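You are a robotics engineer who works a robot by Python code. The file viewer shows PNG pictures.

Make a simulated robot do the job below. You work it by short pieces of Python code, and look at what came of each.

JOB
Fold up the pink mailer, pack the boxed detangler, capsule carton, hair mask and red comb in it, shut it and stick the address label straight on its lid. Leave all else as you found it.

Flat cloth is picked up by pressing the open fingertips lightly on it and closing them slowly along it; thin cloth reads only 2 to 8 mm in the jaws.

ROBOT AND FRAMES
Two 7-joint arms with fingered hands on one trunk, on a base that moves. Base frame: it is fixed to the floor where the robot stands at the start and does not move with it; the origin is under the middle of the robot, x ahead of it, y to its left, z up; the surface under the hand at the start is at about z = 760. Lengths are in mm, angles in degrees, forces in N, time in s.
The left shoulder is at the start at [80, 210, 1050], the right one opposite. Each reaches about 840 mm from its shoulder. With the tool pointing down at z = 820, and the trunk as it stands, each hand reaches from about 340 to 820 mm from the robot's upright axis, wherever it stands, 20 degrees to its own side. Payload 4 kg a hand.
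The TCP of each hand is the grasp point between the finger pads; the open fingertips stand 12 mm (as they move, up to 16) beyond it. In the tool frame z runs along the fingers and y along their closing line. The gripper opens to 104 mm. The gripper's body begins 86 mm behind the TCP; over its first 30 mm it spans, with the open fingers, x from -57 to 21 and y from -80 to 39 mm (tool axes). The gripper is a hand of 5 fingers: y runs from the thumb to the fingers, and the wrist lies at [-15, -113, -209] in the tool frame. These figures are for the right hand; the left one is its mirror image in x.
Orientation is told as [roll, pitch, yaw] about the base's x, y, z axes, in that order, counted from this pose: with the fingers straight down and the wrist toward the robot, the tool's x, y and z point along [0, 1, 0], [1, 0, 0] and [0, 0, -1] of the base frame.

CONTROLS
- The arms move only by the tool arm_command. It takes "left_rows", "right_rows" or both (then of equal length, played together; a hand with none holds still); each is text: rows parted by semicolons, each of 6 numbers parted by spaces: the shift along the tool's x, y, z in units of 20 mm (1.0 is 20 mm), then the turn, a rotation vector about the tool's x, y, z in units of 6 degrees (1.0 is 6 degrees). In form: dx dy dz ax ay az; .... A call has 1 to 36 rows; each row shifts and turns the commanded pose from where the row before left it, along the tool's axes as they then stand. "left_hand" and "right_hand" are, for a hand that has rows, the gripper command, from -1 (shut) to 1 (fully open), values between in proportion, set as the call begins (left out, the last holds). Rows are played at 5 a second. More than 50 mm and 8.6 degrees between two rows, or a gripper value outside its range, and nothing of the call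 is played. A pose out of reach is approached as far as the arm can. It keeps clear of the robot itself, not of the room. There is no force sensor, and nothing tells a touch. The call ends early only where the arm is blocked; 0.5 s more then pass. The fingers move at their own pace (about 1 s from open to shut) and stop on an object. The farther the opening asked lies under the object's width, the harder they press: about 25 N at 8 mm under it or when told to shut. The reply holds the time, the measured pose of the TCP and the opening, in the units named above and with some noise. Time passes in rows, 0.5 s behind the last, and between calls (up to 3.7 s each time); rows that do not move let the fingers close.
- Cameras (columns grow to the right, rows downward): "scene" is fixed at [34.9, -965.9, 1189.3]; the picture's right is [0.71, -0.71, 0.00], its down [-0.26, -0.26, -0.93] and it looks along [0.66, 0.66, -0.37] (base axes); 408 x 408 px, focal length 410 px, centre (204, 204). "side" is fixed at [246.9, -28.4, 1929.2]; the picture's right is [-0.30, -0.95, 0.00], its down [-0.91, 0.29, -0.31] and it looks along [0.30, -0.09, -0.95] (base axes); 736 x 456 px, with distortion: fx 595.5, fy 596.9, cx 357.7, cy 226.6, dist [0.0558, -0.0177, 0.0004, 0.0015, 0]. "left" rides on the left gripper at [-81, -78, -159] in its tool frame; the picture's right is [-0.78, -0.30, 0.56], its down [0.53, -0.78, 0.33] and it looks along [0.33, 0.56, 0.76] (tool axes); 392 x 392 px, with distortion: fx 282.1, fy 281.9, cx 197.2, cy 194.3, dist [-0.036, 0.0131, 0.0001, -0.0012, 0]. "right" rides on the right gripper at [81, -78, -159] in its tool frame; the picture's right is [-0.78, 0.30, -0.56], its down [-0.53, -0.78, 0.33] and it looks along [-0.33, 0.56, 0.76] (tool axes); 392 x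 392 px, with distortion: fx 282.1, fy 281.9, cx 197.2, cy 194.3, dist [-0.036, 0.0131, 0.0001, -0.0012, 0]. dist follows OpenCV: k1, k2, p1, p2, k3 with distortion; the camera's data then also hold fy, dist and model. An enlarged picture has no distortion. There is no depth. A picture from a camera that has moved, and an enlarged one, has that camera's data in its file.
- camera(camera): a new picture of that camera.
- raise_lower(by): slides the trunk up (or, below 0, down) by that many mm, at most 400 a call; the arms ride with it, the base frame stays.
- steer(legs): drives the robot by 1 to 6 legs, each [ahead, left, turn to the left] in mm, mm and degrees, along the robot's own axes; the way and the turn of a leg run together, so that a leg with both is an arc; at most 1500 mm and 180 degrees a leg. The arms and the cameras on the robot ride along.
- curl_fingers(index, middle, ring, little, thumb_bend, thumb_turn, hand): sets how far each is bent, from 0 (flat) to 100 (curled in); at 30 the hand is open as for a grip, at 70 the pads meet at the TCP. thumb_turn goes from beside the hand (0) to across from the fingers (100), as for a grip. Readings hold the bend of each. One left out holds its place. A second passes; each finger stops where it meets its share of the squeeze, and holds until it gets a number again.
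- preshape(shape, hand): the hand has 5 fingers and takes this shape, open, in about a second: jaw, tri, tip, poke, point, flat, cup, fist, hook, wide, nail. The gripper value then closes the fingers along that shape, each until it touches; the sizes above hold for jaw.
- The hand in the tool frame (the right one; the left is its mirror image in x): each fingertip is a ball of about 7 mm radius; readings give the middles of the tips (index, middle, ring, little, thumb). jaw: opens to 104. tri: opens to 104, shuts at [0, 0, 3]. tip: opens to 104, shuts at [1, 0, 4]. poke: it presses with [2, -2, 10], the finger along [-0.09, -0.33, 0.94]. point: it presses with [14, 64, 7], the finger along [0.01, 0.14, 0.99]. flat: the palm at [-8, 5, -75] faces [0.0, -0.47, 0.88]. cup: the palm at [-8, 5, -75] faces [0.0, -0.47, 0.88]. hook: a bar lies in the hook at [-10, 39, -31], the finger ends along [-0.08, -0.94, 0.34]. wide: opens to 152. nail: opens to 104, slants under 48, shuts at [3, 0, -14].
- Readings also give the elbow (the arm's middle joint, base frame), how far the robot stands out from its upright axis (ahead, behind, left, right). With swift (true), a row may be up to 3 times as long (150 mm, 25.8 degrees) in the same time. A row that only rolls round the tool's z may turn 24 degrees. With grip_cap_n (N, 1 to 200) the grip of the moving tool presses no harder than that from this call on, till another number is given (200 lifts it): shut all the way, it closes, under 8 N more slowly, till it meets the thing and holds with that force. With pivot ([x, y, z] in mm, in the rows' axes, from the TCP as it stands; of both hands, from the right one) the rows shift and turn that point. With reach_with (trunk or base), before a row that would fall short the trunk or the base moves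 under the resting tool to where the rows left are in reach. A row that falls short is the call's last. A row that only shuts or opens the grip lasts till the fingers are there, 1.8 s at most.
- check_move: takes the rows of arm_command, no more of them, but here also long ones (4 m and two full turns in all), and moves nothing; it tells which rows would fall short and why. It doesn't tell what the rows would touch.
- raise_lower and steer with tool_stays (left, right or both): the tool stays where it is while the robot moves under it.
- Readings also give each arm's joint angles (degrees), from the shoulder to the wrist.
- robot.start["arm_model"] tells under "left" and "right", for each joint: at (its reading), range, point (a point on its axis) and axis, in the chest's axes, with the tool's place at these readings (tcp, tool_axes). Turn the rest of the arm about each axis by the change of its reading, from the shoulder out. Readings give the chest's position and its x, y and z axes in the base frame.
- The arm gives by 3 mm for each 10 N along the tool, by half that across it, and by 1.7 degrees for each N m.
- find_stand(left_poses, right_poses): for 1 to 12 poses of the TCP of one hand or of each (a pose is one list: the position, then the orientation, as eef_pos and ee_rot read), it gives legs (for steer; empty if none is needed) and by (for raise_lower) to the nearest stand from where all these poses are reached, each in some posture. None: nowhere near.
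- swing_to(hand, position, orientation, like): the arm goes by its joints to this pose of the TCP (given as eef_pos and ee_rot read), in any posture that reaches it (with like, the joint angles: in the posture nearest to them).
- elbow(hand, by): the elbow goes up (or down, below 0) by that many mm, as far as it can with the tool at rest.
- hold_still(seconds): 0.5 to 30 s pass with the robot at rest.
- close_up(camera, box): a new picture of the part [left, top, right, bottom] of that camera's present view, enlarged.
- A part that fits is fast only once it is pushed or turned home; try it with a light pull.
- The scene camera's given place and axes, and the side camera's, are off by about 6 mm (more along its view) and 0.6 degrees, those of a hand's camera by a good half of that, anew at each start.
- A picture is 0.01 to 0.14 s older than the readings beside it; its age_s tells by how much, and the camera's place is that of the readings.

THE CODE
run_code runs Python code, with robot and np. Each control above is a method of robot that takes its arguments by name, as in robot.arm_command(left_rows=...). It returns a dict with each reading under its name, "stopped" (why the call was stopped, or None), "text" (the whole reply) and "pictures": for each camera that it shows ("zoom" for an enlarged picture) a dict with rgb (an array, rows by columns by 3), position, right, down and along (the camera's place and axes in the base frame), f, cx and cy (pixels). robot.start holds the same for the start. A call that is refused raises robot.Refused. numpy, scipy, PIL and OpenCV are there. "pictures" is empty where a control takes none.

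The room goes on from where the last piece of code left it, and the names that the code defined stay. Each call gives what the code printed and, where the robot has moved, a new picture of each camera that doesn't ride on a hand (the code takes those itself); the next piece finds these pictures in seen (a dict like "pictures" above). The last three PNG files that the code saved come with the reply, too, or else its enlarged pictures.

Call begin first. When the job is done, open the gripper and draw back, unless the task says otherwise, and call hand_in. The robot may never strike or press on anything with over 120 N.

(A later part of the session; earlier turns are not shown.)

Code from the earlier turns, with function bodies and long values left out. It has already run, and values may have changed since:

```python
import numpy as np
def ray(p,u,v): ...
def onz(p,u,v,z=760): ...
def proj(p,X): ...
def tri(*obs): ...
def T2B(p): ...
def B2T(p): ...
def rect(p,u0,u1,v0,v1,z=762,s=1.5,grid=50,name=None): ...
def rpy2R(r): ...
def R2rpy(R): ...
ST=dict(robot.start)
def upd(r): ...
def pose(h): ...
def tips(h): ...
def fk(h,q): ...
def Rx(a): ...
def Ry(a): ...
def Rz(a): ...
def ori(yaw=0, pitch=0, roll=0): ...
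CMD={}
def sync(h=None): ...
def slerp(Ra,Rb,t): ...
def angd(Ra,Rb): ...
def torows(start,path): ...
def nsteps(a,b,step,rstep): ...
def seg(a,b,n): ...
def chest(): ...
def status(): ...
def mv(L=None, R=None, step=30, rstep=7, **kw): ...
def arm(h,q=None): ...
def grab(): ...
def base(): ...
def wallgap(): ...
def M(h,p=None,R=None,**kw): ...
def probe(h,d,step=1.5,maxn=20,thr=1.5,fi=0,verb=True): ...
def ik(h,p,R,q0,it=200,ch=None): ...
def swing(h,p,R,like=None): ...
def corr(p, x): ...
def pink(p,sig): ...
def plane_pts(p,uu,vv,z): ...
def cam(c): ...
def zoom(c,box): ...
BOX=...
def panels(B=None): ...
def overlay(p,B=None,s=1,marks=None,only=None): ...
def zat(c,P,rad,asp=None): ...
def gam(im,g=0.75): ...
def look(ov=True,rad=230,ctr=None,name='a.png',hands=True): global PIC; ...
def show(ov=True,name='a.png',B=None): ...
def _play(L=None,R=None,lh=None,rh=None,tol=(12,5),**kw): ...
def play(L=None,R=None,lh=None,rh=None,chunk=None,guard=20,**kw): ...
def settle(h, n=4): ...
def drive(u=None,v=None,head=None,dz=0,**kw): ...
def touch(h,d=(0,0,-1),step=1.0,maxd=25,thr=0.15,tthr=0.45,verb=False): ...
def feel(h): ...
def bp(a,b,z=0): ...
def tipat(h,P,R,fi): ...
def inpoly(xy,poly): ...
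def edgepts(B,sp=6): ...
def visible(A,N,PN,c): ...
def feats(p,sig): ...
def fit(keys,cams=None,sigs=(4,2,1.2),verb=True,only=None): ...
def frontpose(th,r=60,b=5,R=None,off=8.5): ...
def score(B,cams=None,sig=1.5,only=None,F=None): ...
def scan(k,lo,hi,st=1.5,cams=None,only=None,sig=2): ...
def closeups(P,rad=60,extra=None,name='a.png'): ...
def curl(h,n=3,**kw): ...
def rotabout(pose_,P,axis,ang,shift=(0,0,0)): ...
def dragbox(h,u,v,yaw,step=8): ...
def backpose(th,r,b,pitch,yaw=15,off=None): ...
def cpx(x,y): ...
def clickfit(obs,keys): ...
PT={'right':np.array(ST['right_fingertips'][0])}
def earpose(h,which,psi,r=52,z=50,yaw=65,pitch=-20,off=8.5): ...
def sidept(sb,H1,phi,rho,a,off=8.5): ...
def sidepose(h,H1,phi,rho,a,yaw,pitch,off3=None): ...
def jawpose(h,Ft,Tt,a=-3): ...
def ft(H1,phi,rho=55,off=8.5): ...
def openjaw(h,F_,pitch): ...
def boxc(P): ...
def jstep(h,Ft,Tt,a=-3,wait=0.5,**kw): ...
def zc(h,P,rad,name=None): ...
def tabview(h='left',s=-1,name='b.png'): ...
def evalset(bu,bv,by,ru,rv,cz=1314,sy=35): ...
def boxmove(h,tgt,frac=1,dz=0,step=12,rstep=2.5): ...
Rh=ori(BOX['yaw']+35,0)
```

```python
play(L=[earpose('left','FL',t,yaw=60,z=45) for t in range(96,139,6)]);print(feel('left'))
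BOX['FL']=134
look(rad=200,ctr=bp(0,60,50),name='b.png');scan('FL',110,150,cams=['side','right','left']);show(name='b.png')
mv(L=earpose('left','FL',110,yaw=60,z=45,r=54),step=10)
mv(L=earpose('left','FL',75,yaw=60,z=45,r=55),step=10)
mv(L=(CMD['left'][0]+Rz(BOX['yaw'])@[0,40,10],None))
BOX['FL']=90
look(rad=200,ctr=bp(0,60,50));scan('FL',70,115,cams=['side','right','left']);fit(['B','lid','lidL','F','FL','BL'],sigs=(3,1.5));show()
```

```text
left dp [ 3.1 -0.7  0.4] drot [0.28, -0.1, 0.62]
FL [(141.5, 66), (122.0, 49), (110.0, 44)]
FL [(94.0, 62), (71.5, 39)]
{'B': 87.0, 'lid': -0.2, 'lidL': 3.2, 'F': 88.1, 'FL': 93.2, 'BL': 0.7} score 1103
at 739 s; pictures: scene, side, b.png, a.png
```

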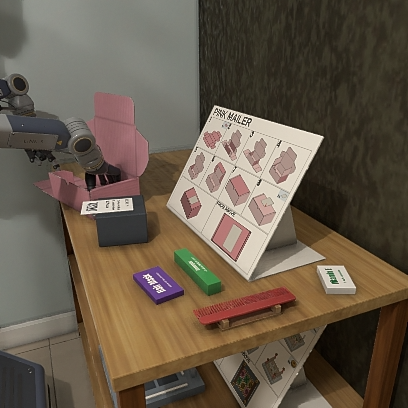

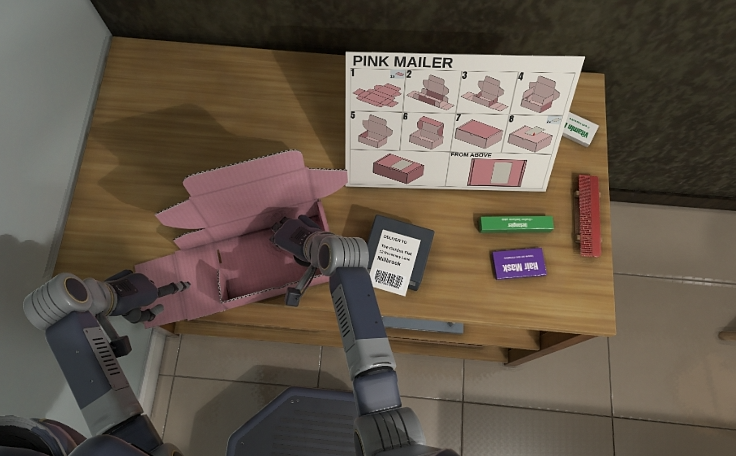

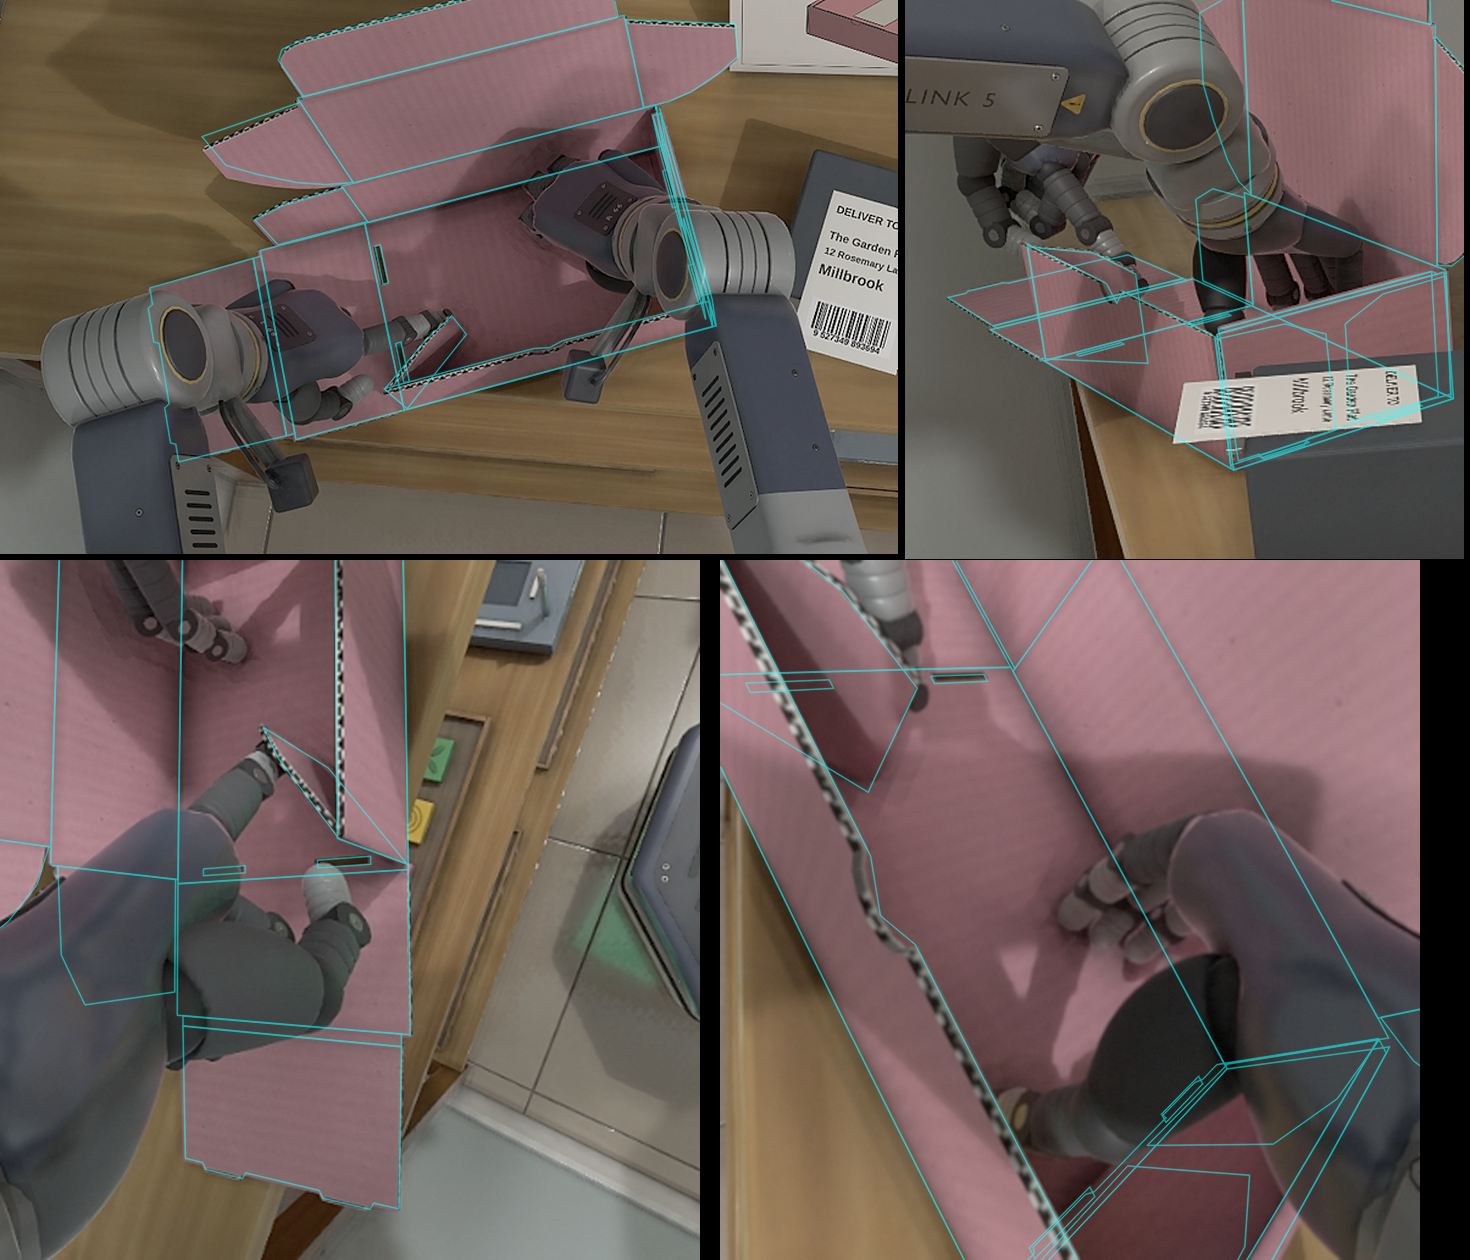

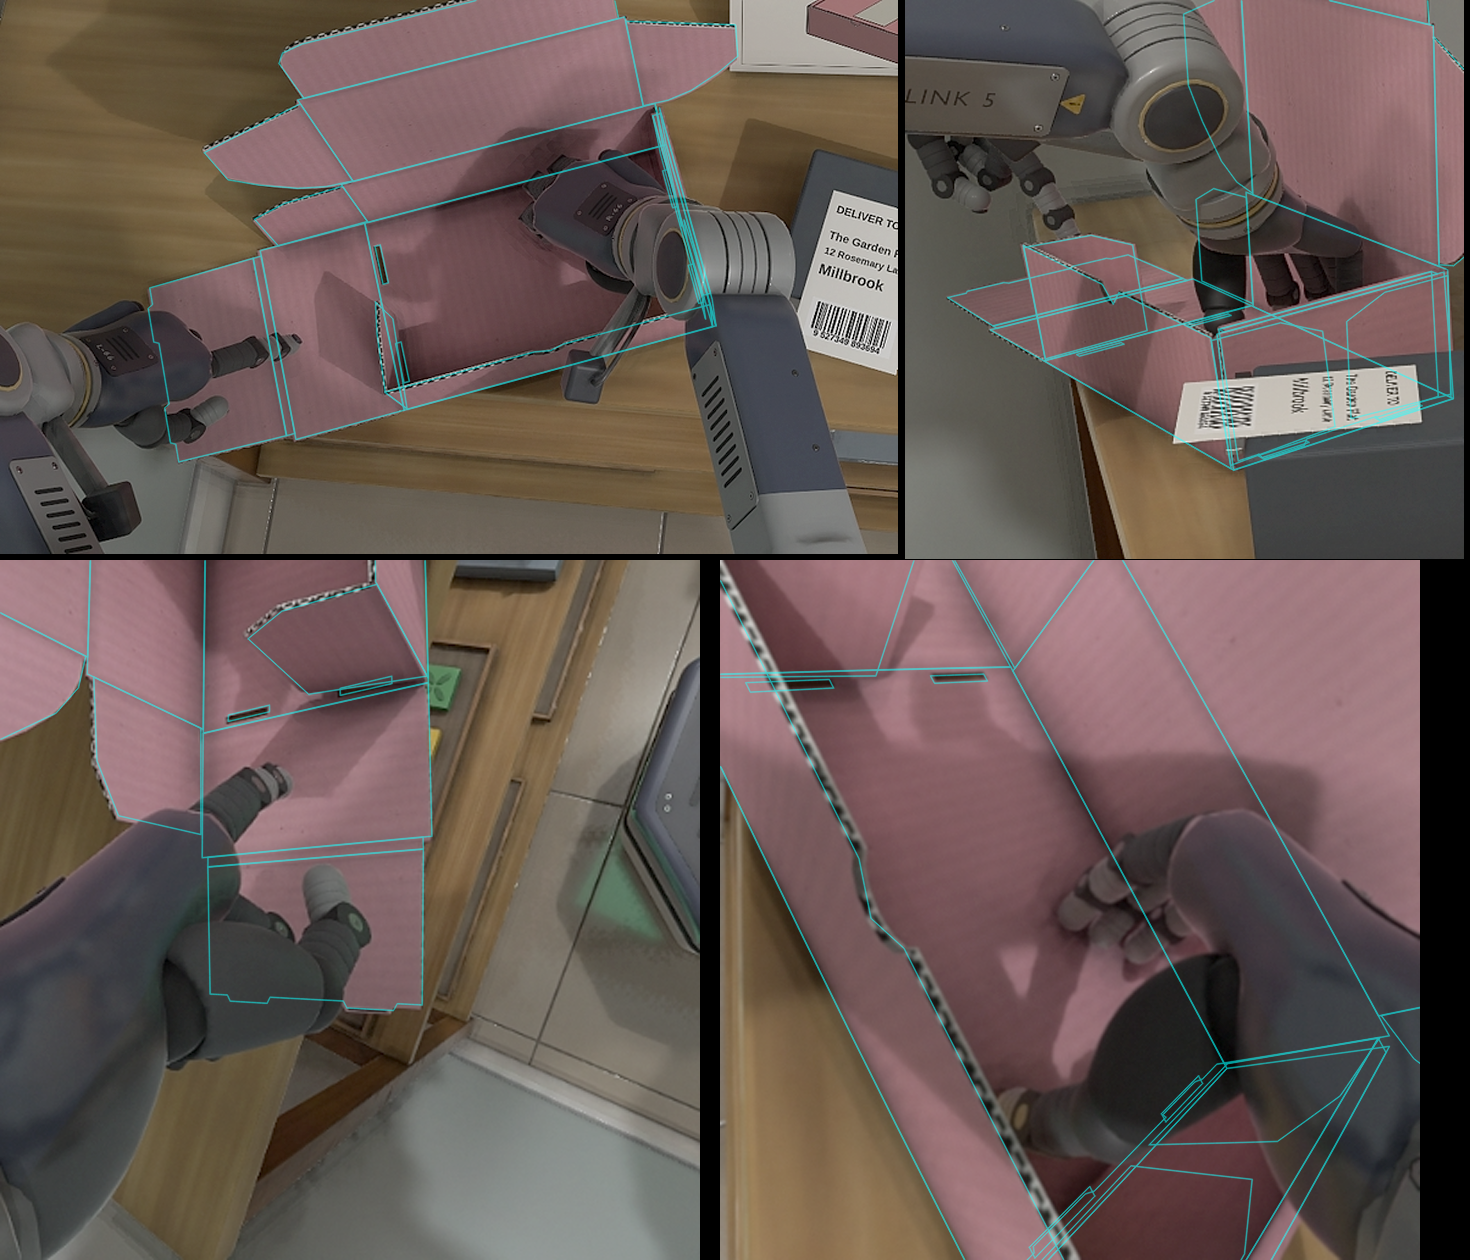

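```python
Rh=ori(BOX['yaw']-65,-20)
mv(L=tipat('left',bp(35,198,54),Rh,PT['left']))
mv(L=tipat('left',bp(94,198,52),Rh,PT['left']),step=12);mv(L=tipat('left',bp(94,166,48),Rh,PT['left']),step=10);status()
play(L=[earpose('left','BL',t,yaw=65,z=47) for t in range(-6,61,6)]);print(feel('left'))
BOX['BL']=60
look(rad=200,ctr=bp(0,60,50));show()
```

```text
left p [503.6 526.5 818.1] err [1.8 0.8 0.8] 0.6 elb [ 207.6  451.6 1032.2] q [ 52  22 -32  72  27 -84 -66] gap 50.6
right p [548.7 220.8 773.3] err [1.9 1.8 6. ] 0.6 elb [ 214.5   19.5 1028. ] q [-43  21  27  58  19 -50 -50] gap 67.5
left dp [ 2.1 -0.4  0.9] drot [-0.21, -0.36, 0.59]
at 750 s; pictures: scene, side, a.png
```

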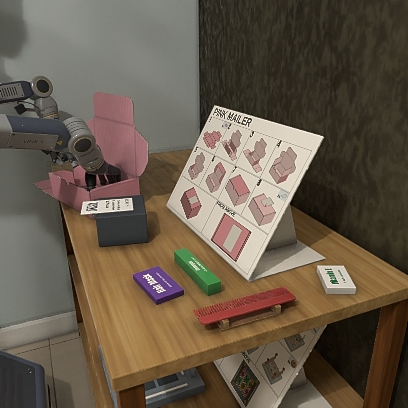

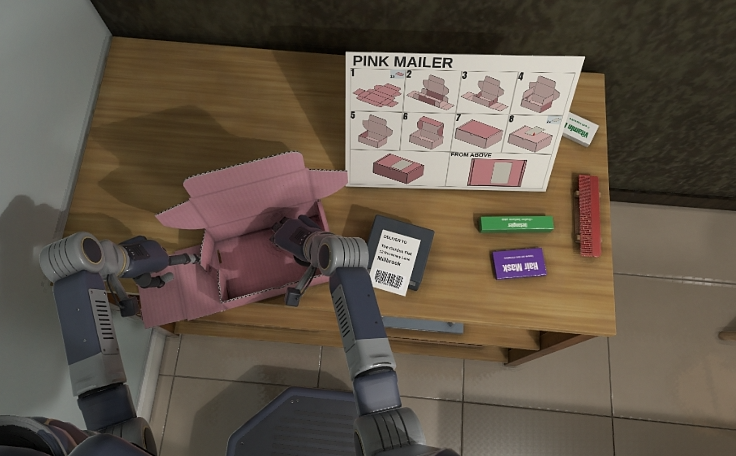

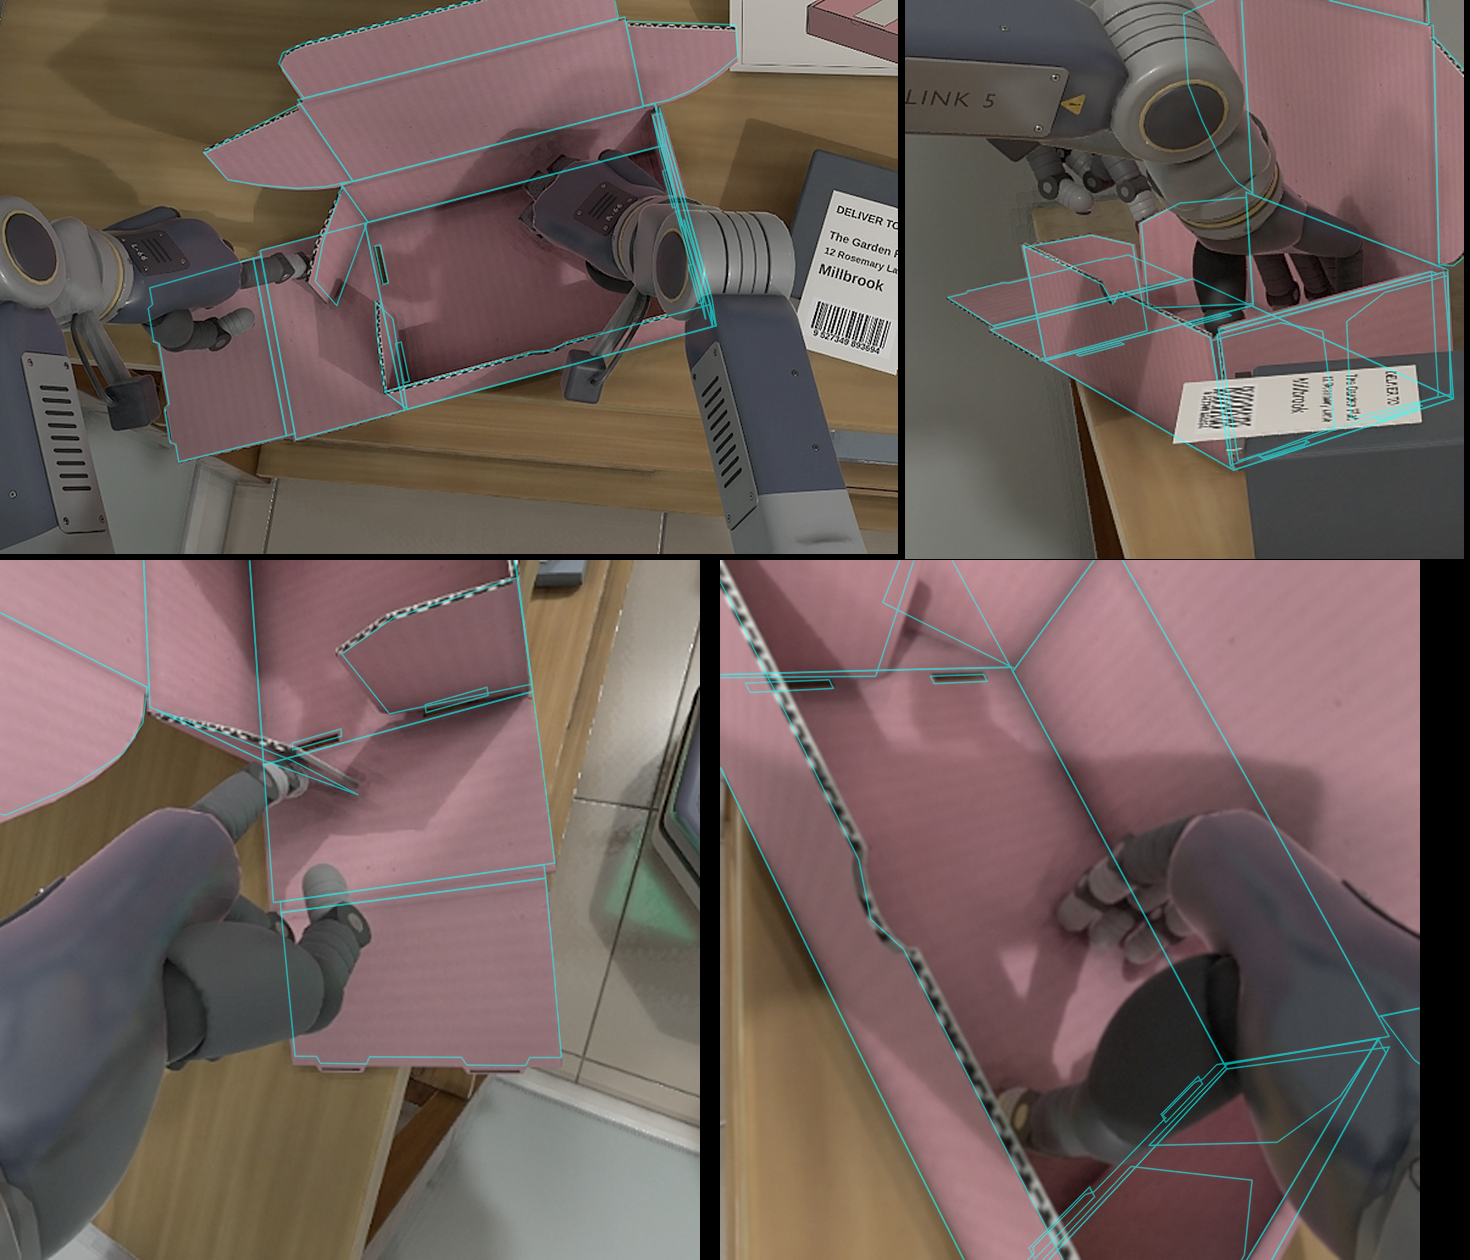

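```python
play(L=[earpose('left','BL',t,yaw=65,z=47) for t in range(66,139,6)]);print(feel('left'))
BOX['BL']=133
look(rad=180,ctr=bp(0,60,50),name='b.png');scan('BL',110,150,cams=['side','right','left']);show(name='b.png')
mv(L=earpose('left','BL',70,yaw=65,z=47,r=50),step=10)
mv(L=(CMD['left'][0]+Rz(BOX['yaw'])@[-20,45,25],None))
BOX.update(BL=90)
look(rad=180,ctr=bp(0,60,50));scan('BL',70,115,cams=['side','right','left']);fit(['B','lid','F','FL','BL','lidL'],sigs=(3,1.5));show()
```

```text
left dp [1.5 0.5 0.4] drot [-0.14, -0.15, 0.33]
BL [(143.0, 79), (126.5, 57), (114.5, 47)]
BL [(98.5, 85)]
{'B': 85.5, 'lid': 1.8, 'F': 89.2, 'FL': 94.5, 'BL': 97.9, 'lidL': 0.8} score 893
at 757 s; pictures: scene, side, b.png, a.png
```

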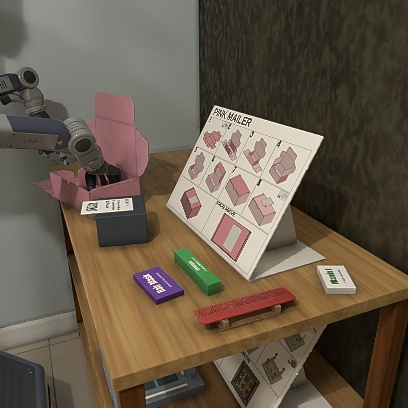

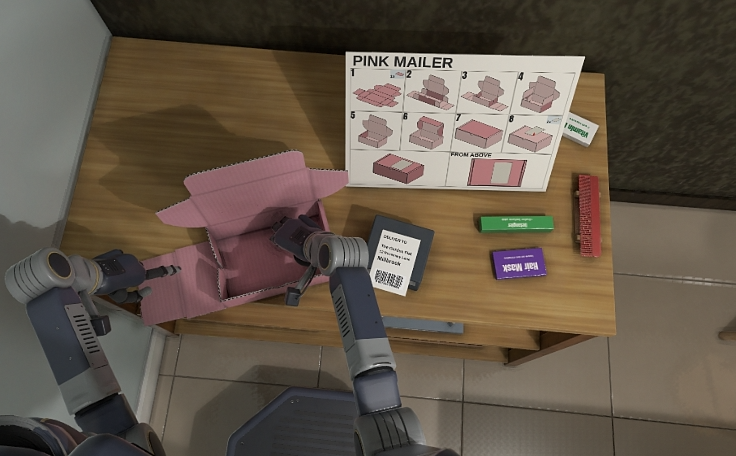

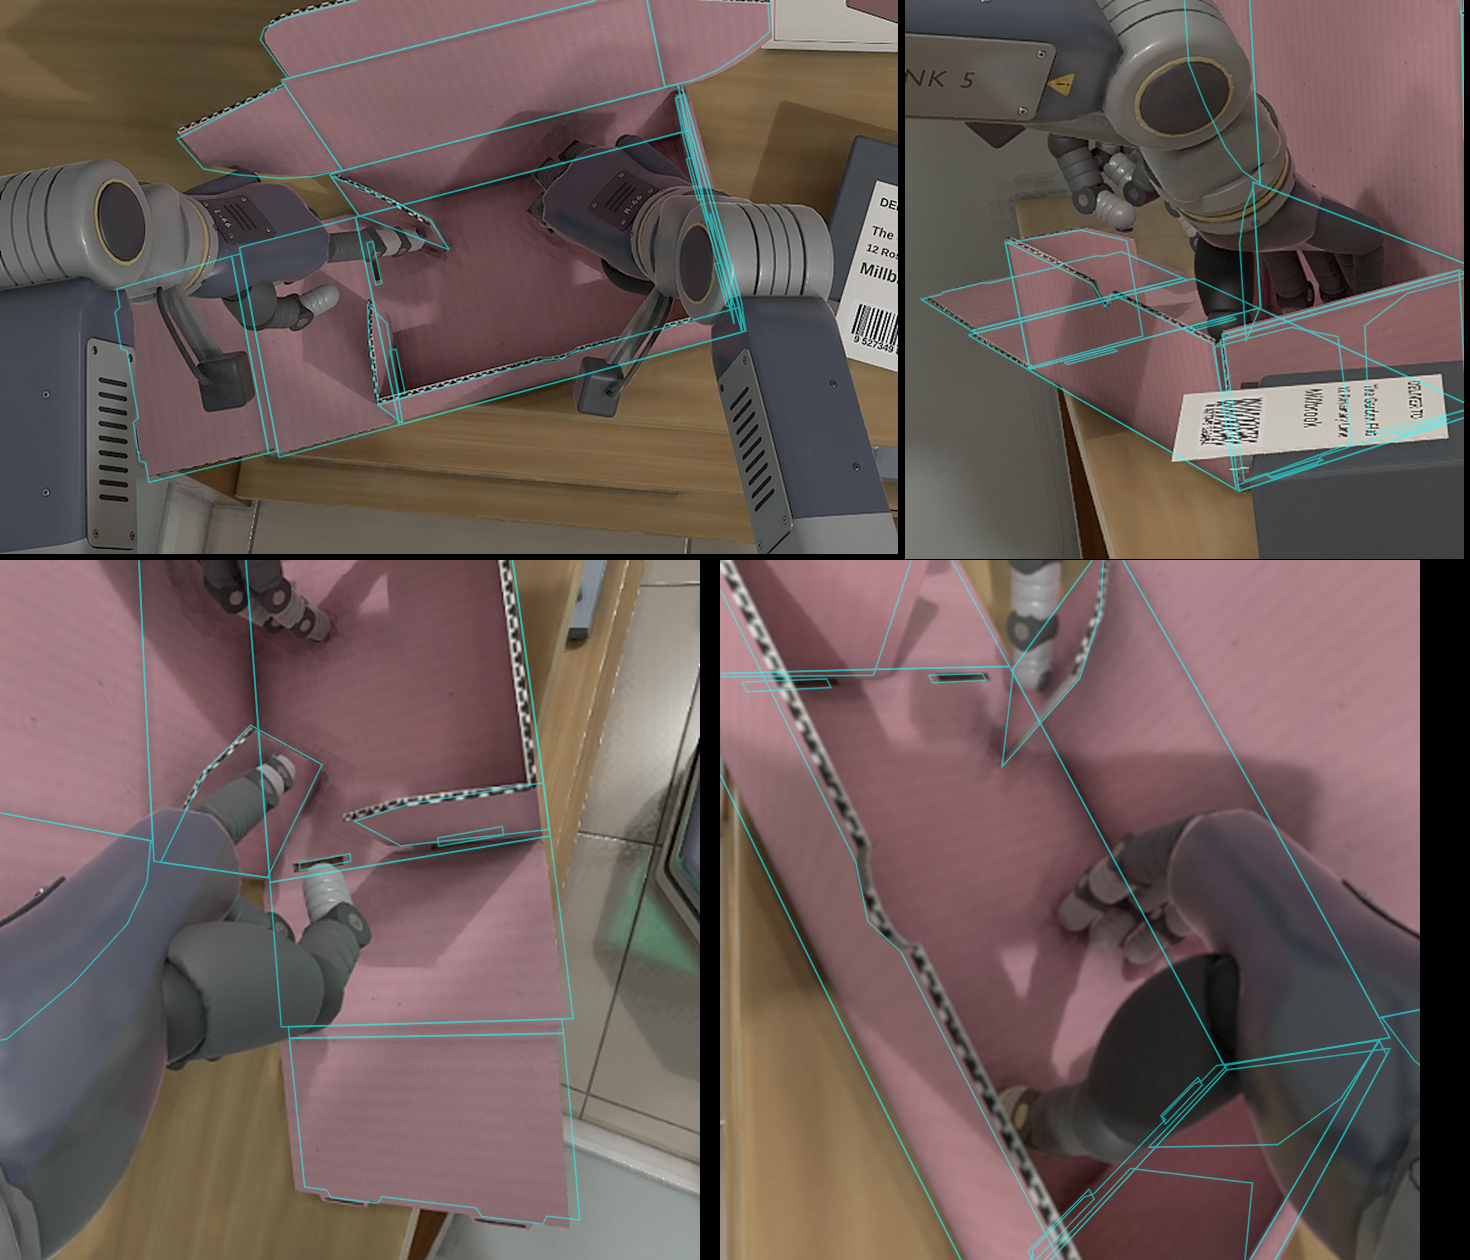

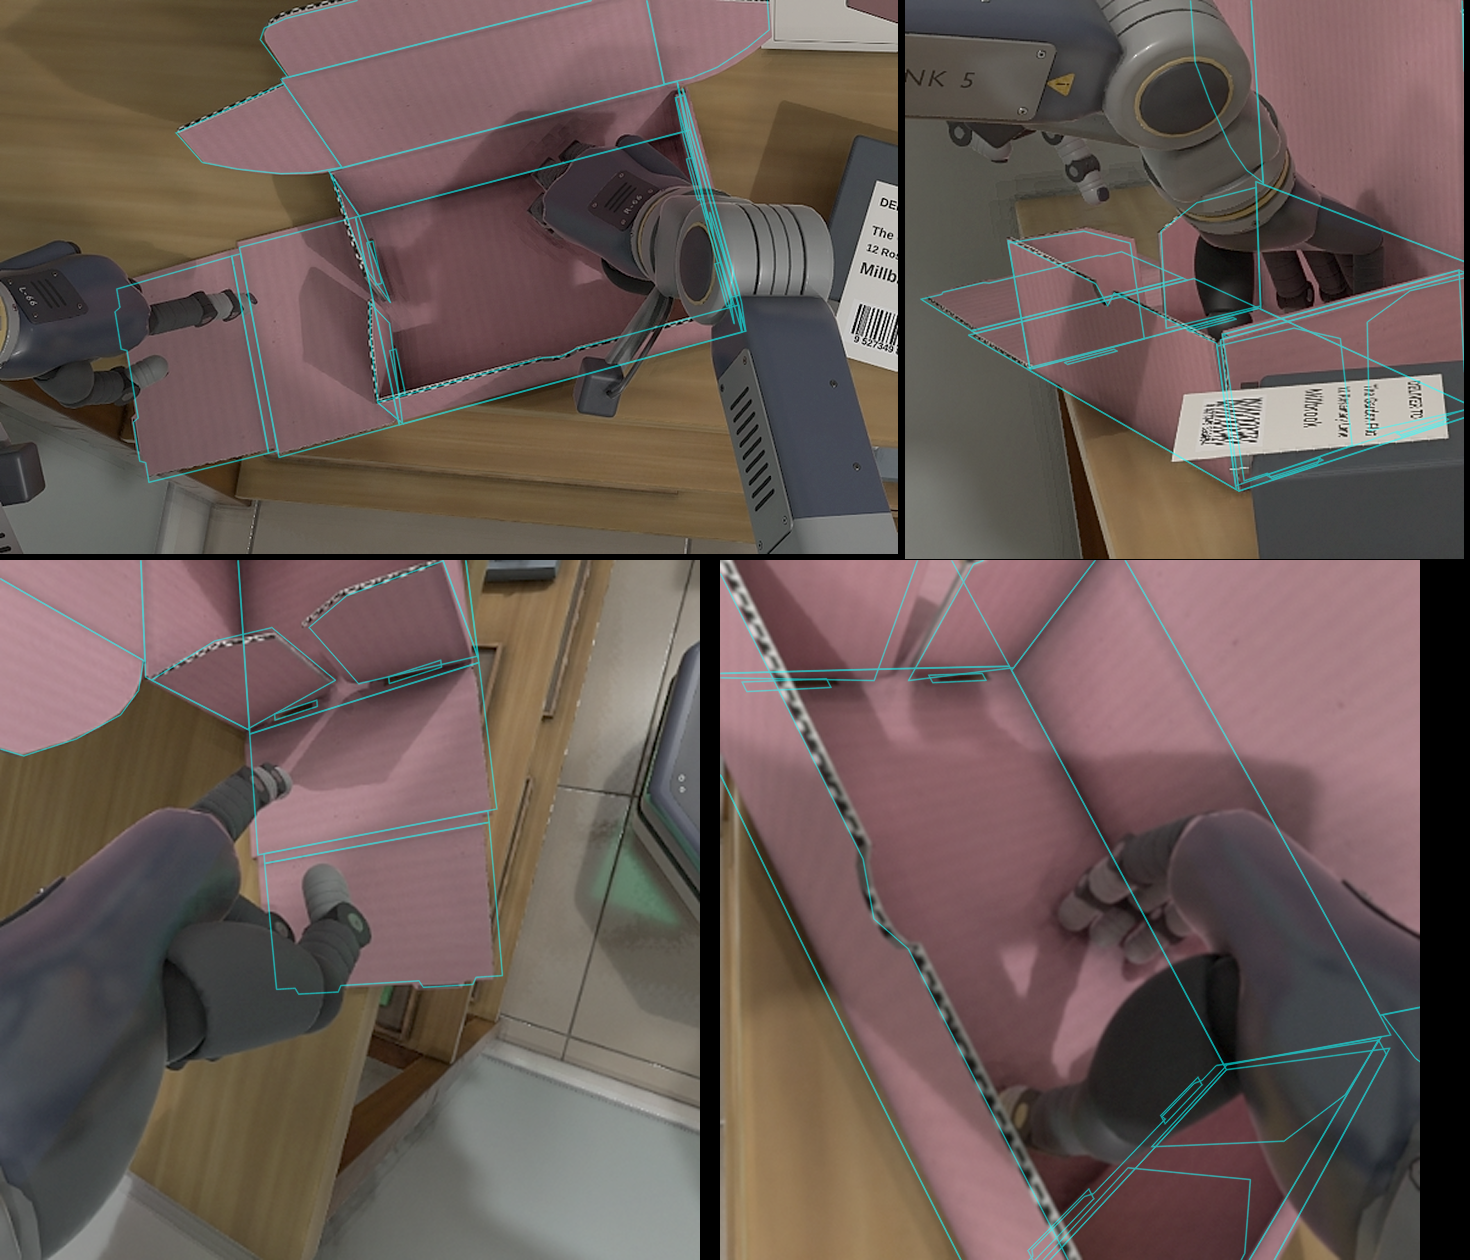

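```python
fit(['u','v','yaw'],sigs=(2,1.2));print(BOX['u'],BOX['v'],BOX['yaw'])
Y=BOX['yaw']
mv(L=tipat('left',bp(-110,255,70),ori(Y-38,8),PT['left']));status();print(wallgap())
mv(L=tipat('left',bp(-105,262,-16),ori(Y-35,20),PT['left']));status();print(settle('left'),wallgap())
mv(L=tipat('left',bp(-48,243,-16),ori(Y-35,20),PT['left']),step=8);print(feel('left'),tips('left')[0])
look(rad=200,ctr=bp(-20,140,20));show()
```

```text
{'u': 539.0, 'v': 260.7, 'yaw': 21.1} score 910
538.9600552651339 260.66836990679167 21.097190147623046
left p [262.4 496.8 794. ] err [ 1.2 -0.7  1.8] 0.6 elb [ 151.2  255.  1031.3] q [  88  -18    7   94   44  -94 -114] gap 50.8
right p [548.3 219.5 774.8] err [1.4 0.5 7.5] 0.5 elb [ 213.    18.6 1028.7] q [-43  22  27  58  19 -49 -50] gap 66.9
97.52298329571693
left p [273.3 497.  687.1] err [ 2.2 -2.  -1. ] 0.3 elb [ 157.4  313.4 1016.8] q [  89   -7   13   58   51  -87 -136] gap 50.8
right p [548.3 219.5 774.8] err [1.4 0.5 7.5] 0.6 elb [ 213.1   16.2 1028.6] q [-43  22  27  58  19 -49 -50] gap 66.4
[ 2.9 -1.6 -0.6] 94.70331636488538
left dp [-1.4 -0.8 -0.5] drot [-0.02, -0.1, 0.2] [406.2 469.4 742.7]
at 765 s; pictures: scene, side, a.png
```

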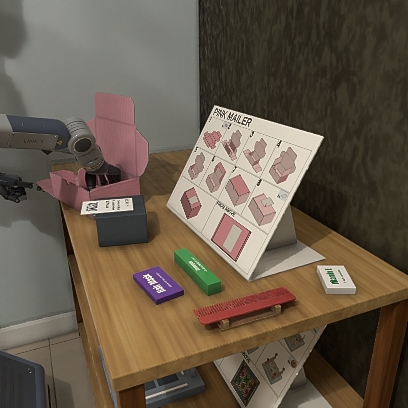

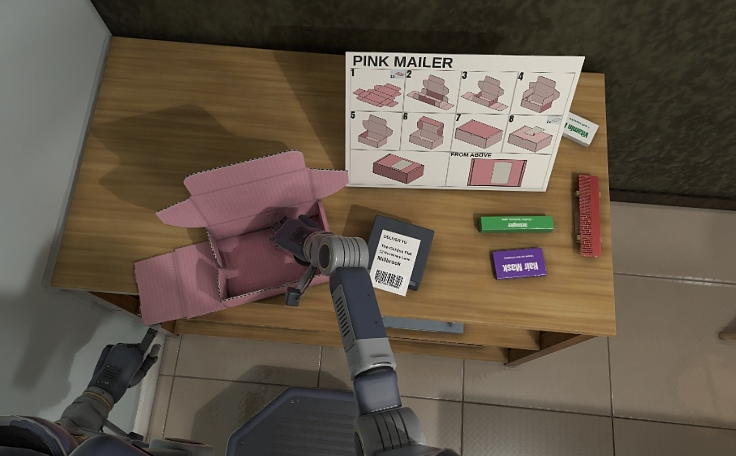

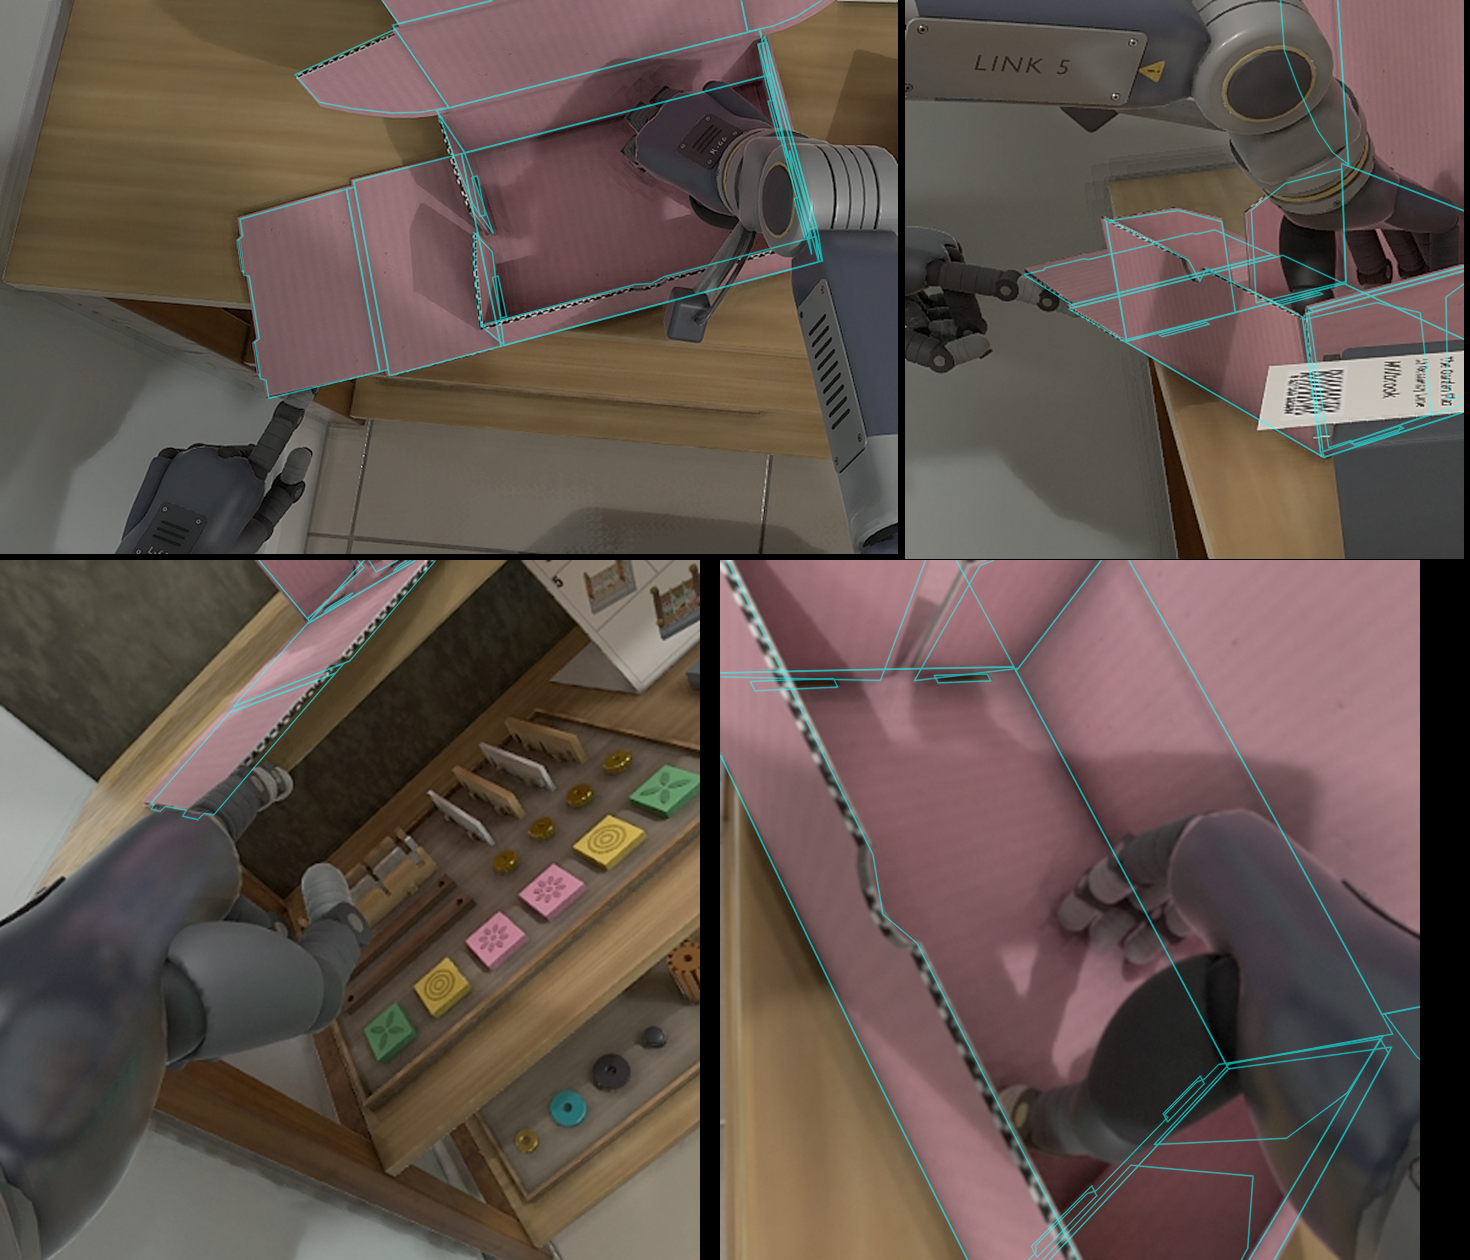

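```python
path=[]
for H in np.arange(-2,71,4.):
    ph=np.clip(H*0.5,0,16)
    path.append(sidepose('left',H,ph,45+H*0.1,-48+min(max(H-8,0),30)*0.55,35+np.clip(H/45,0,1)*15,20-max(H,0)*0.25))
play(L=path);print(feel('right'),feel('left'));status();print(wallgap())
BOX.update(L=70,L2=8,L3=8)
look(rad=180,ctr=bp(0,90,70));show()
```

```text
right dp [1.4 0.6 7.5] drot [0.36, -0.36, -0.13] left dp [-1.9  0.8  0.6] drot [-0.22, 0.01, -0.01]
left p [375.4 452.  863.9] err [-1.9  0.8  0.6] 0.2 elb [ 111.7  276.2 1030.2] q [ 66 -16 -11 109  36 -90 -84] gap 53.5
right p [548.2 219.6 774.8] err [1.4 0.6 7.5] 0.5 elb [ 213.1   16.2 1028.6] q [-43  22  27  58  19 -49 -50] gap 66.4
123.69552519077615
at 775 s; pictures: scene, side, a.png
```

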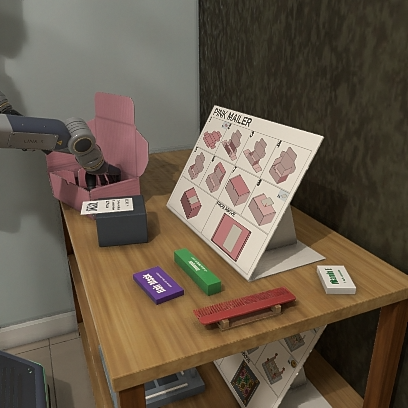

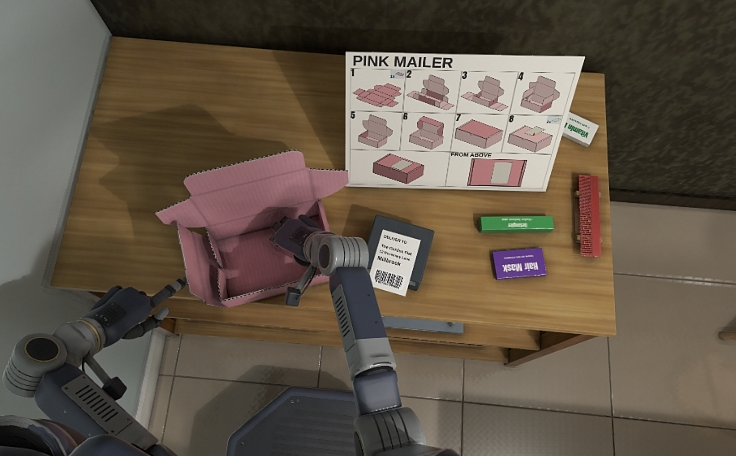

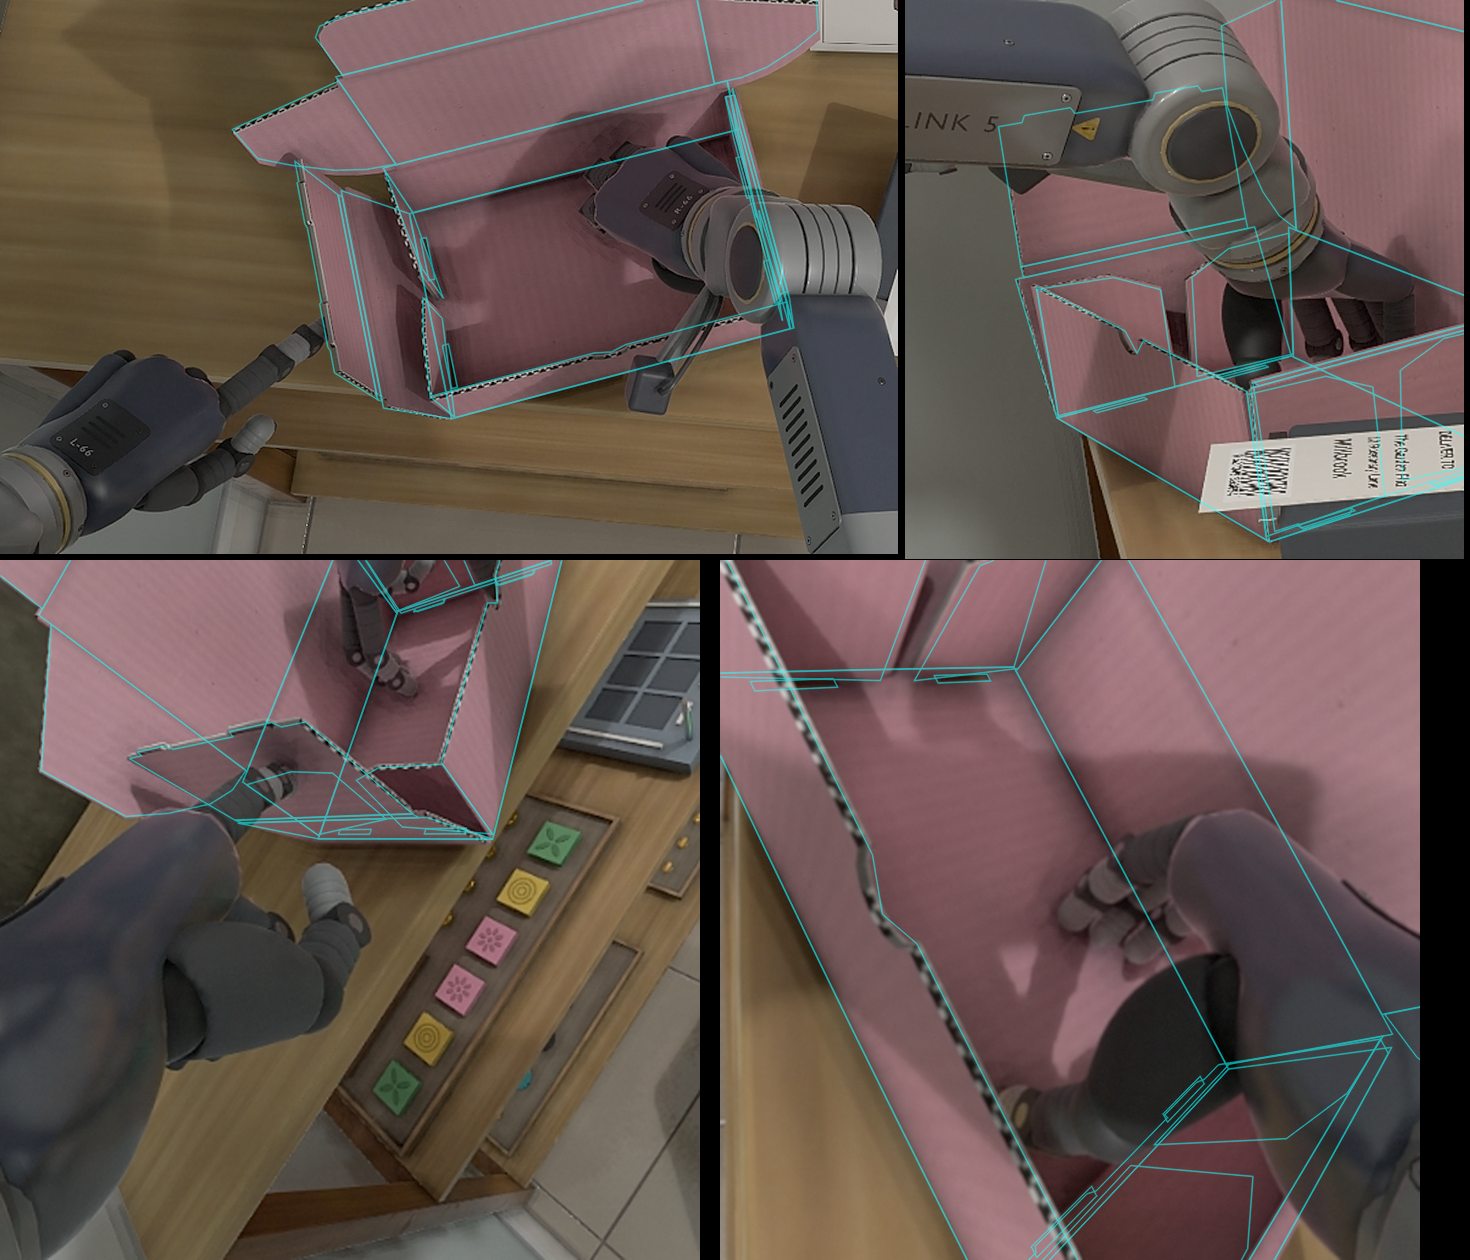

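```python
path=[sidepose('left',H,ph,53,-30,52,p) for H,ph,p in [(74,17,2),(78,18,1),(82,19,0),(86,20,-1),(90,22,-2),(90,28,-3),(90,35,-4),(90,42,-5),(90,49,-6),(90,56,-7),(90,62,-8)]]
play(L=path);print(feel('right'),feel('left'))
path=[sidepose('left',90,ph,54,-28,52,-8-(ph-62)*0.38) for ph in range(68,105,6)]
play(L=path);print(feel('right'),feel('left'))
BOX.update(L=90,L2=50,L3=50)
look(rad=170,ctr=bp(0,70,70));fit(['L','L2','L3'],sigs=(3,1.5),only=['L','L3']);show()
```

```text
right dp [1.4 0.5 7.5] drot [0.44, -0.42, -0.13] left dp [-0.8  1.  -0.3] drot [-0.32, -0.16, 0.33]
right dp [1.4 0.3 7.5] drot [0.44, -0.42, -0.13] left dp [-1.9 -0.6  1.1] drot [-0.24, -0.39, -0.1]
{'L': 89.6, 'L2': 72.5, 'L3': 23.0} score 168
at 781 s; pictures: scene, side, a.png
```

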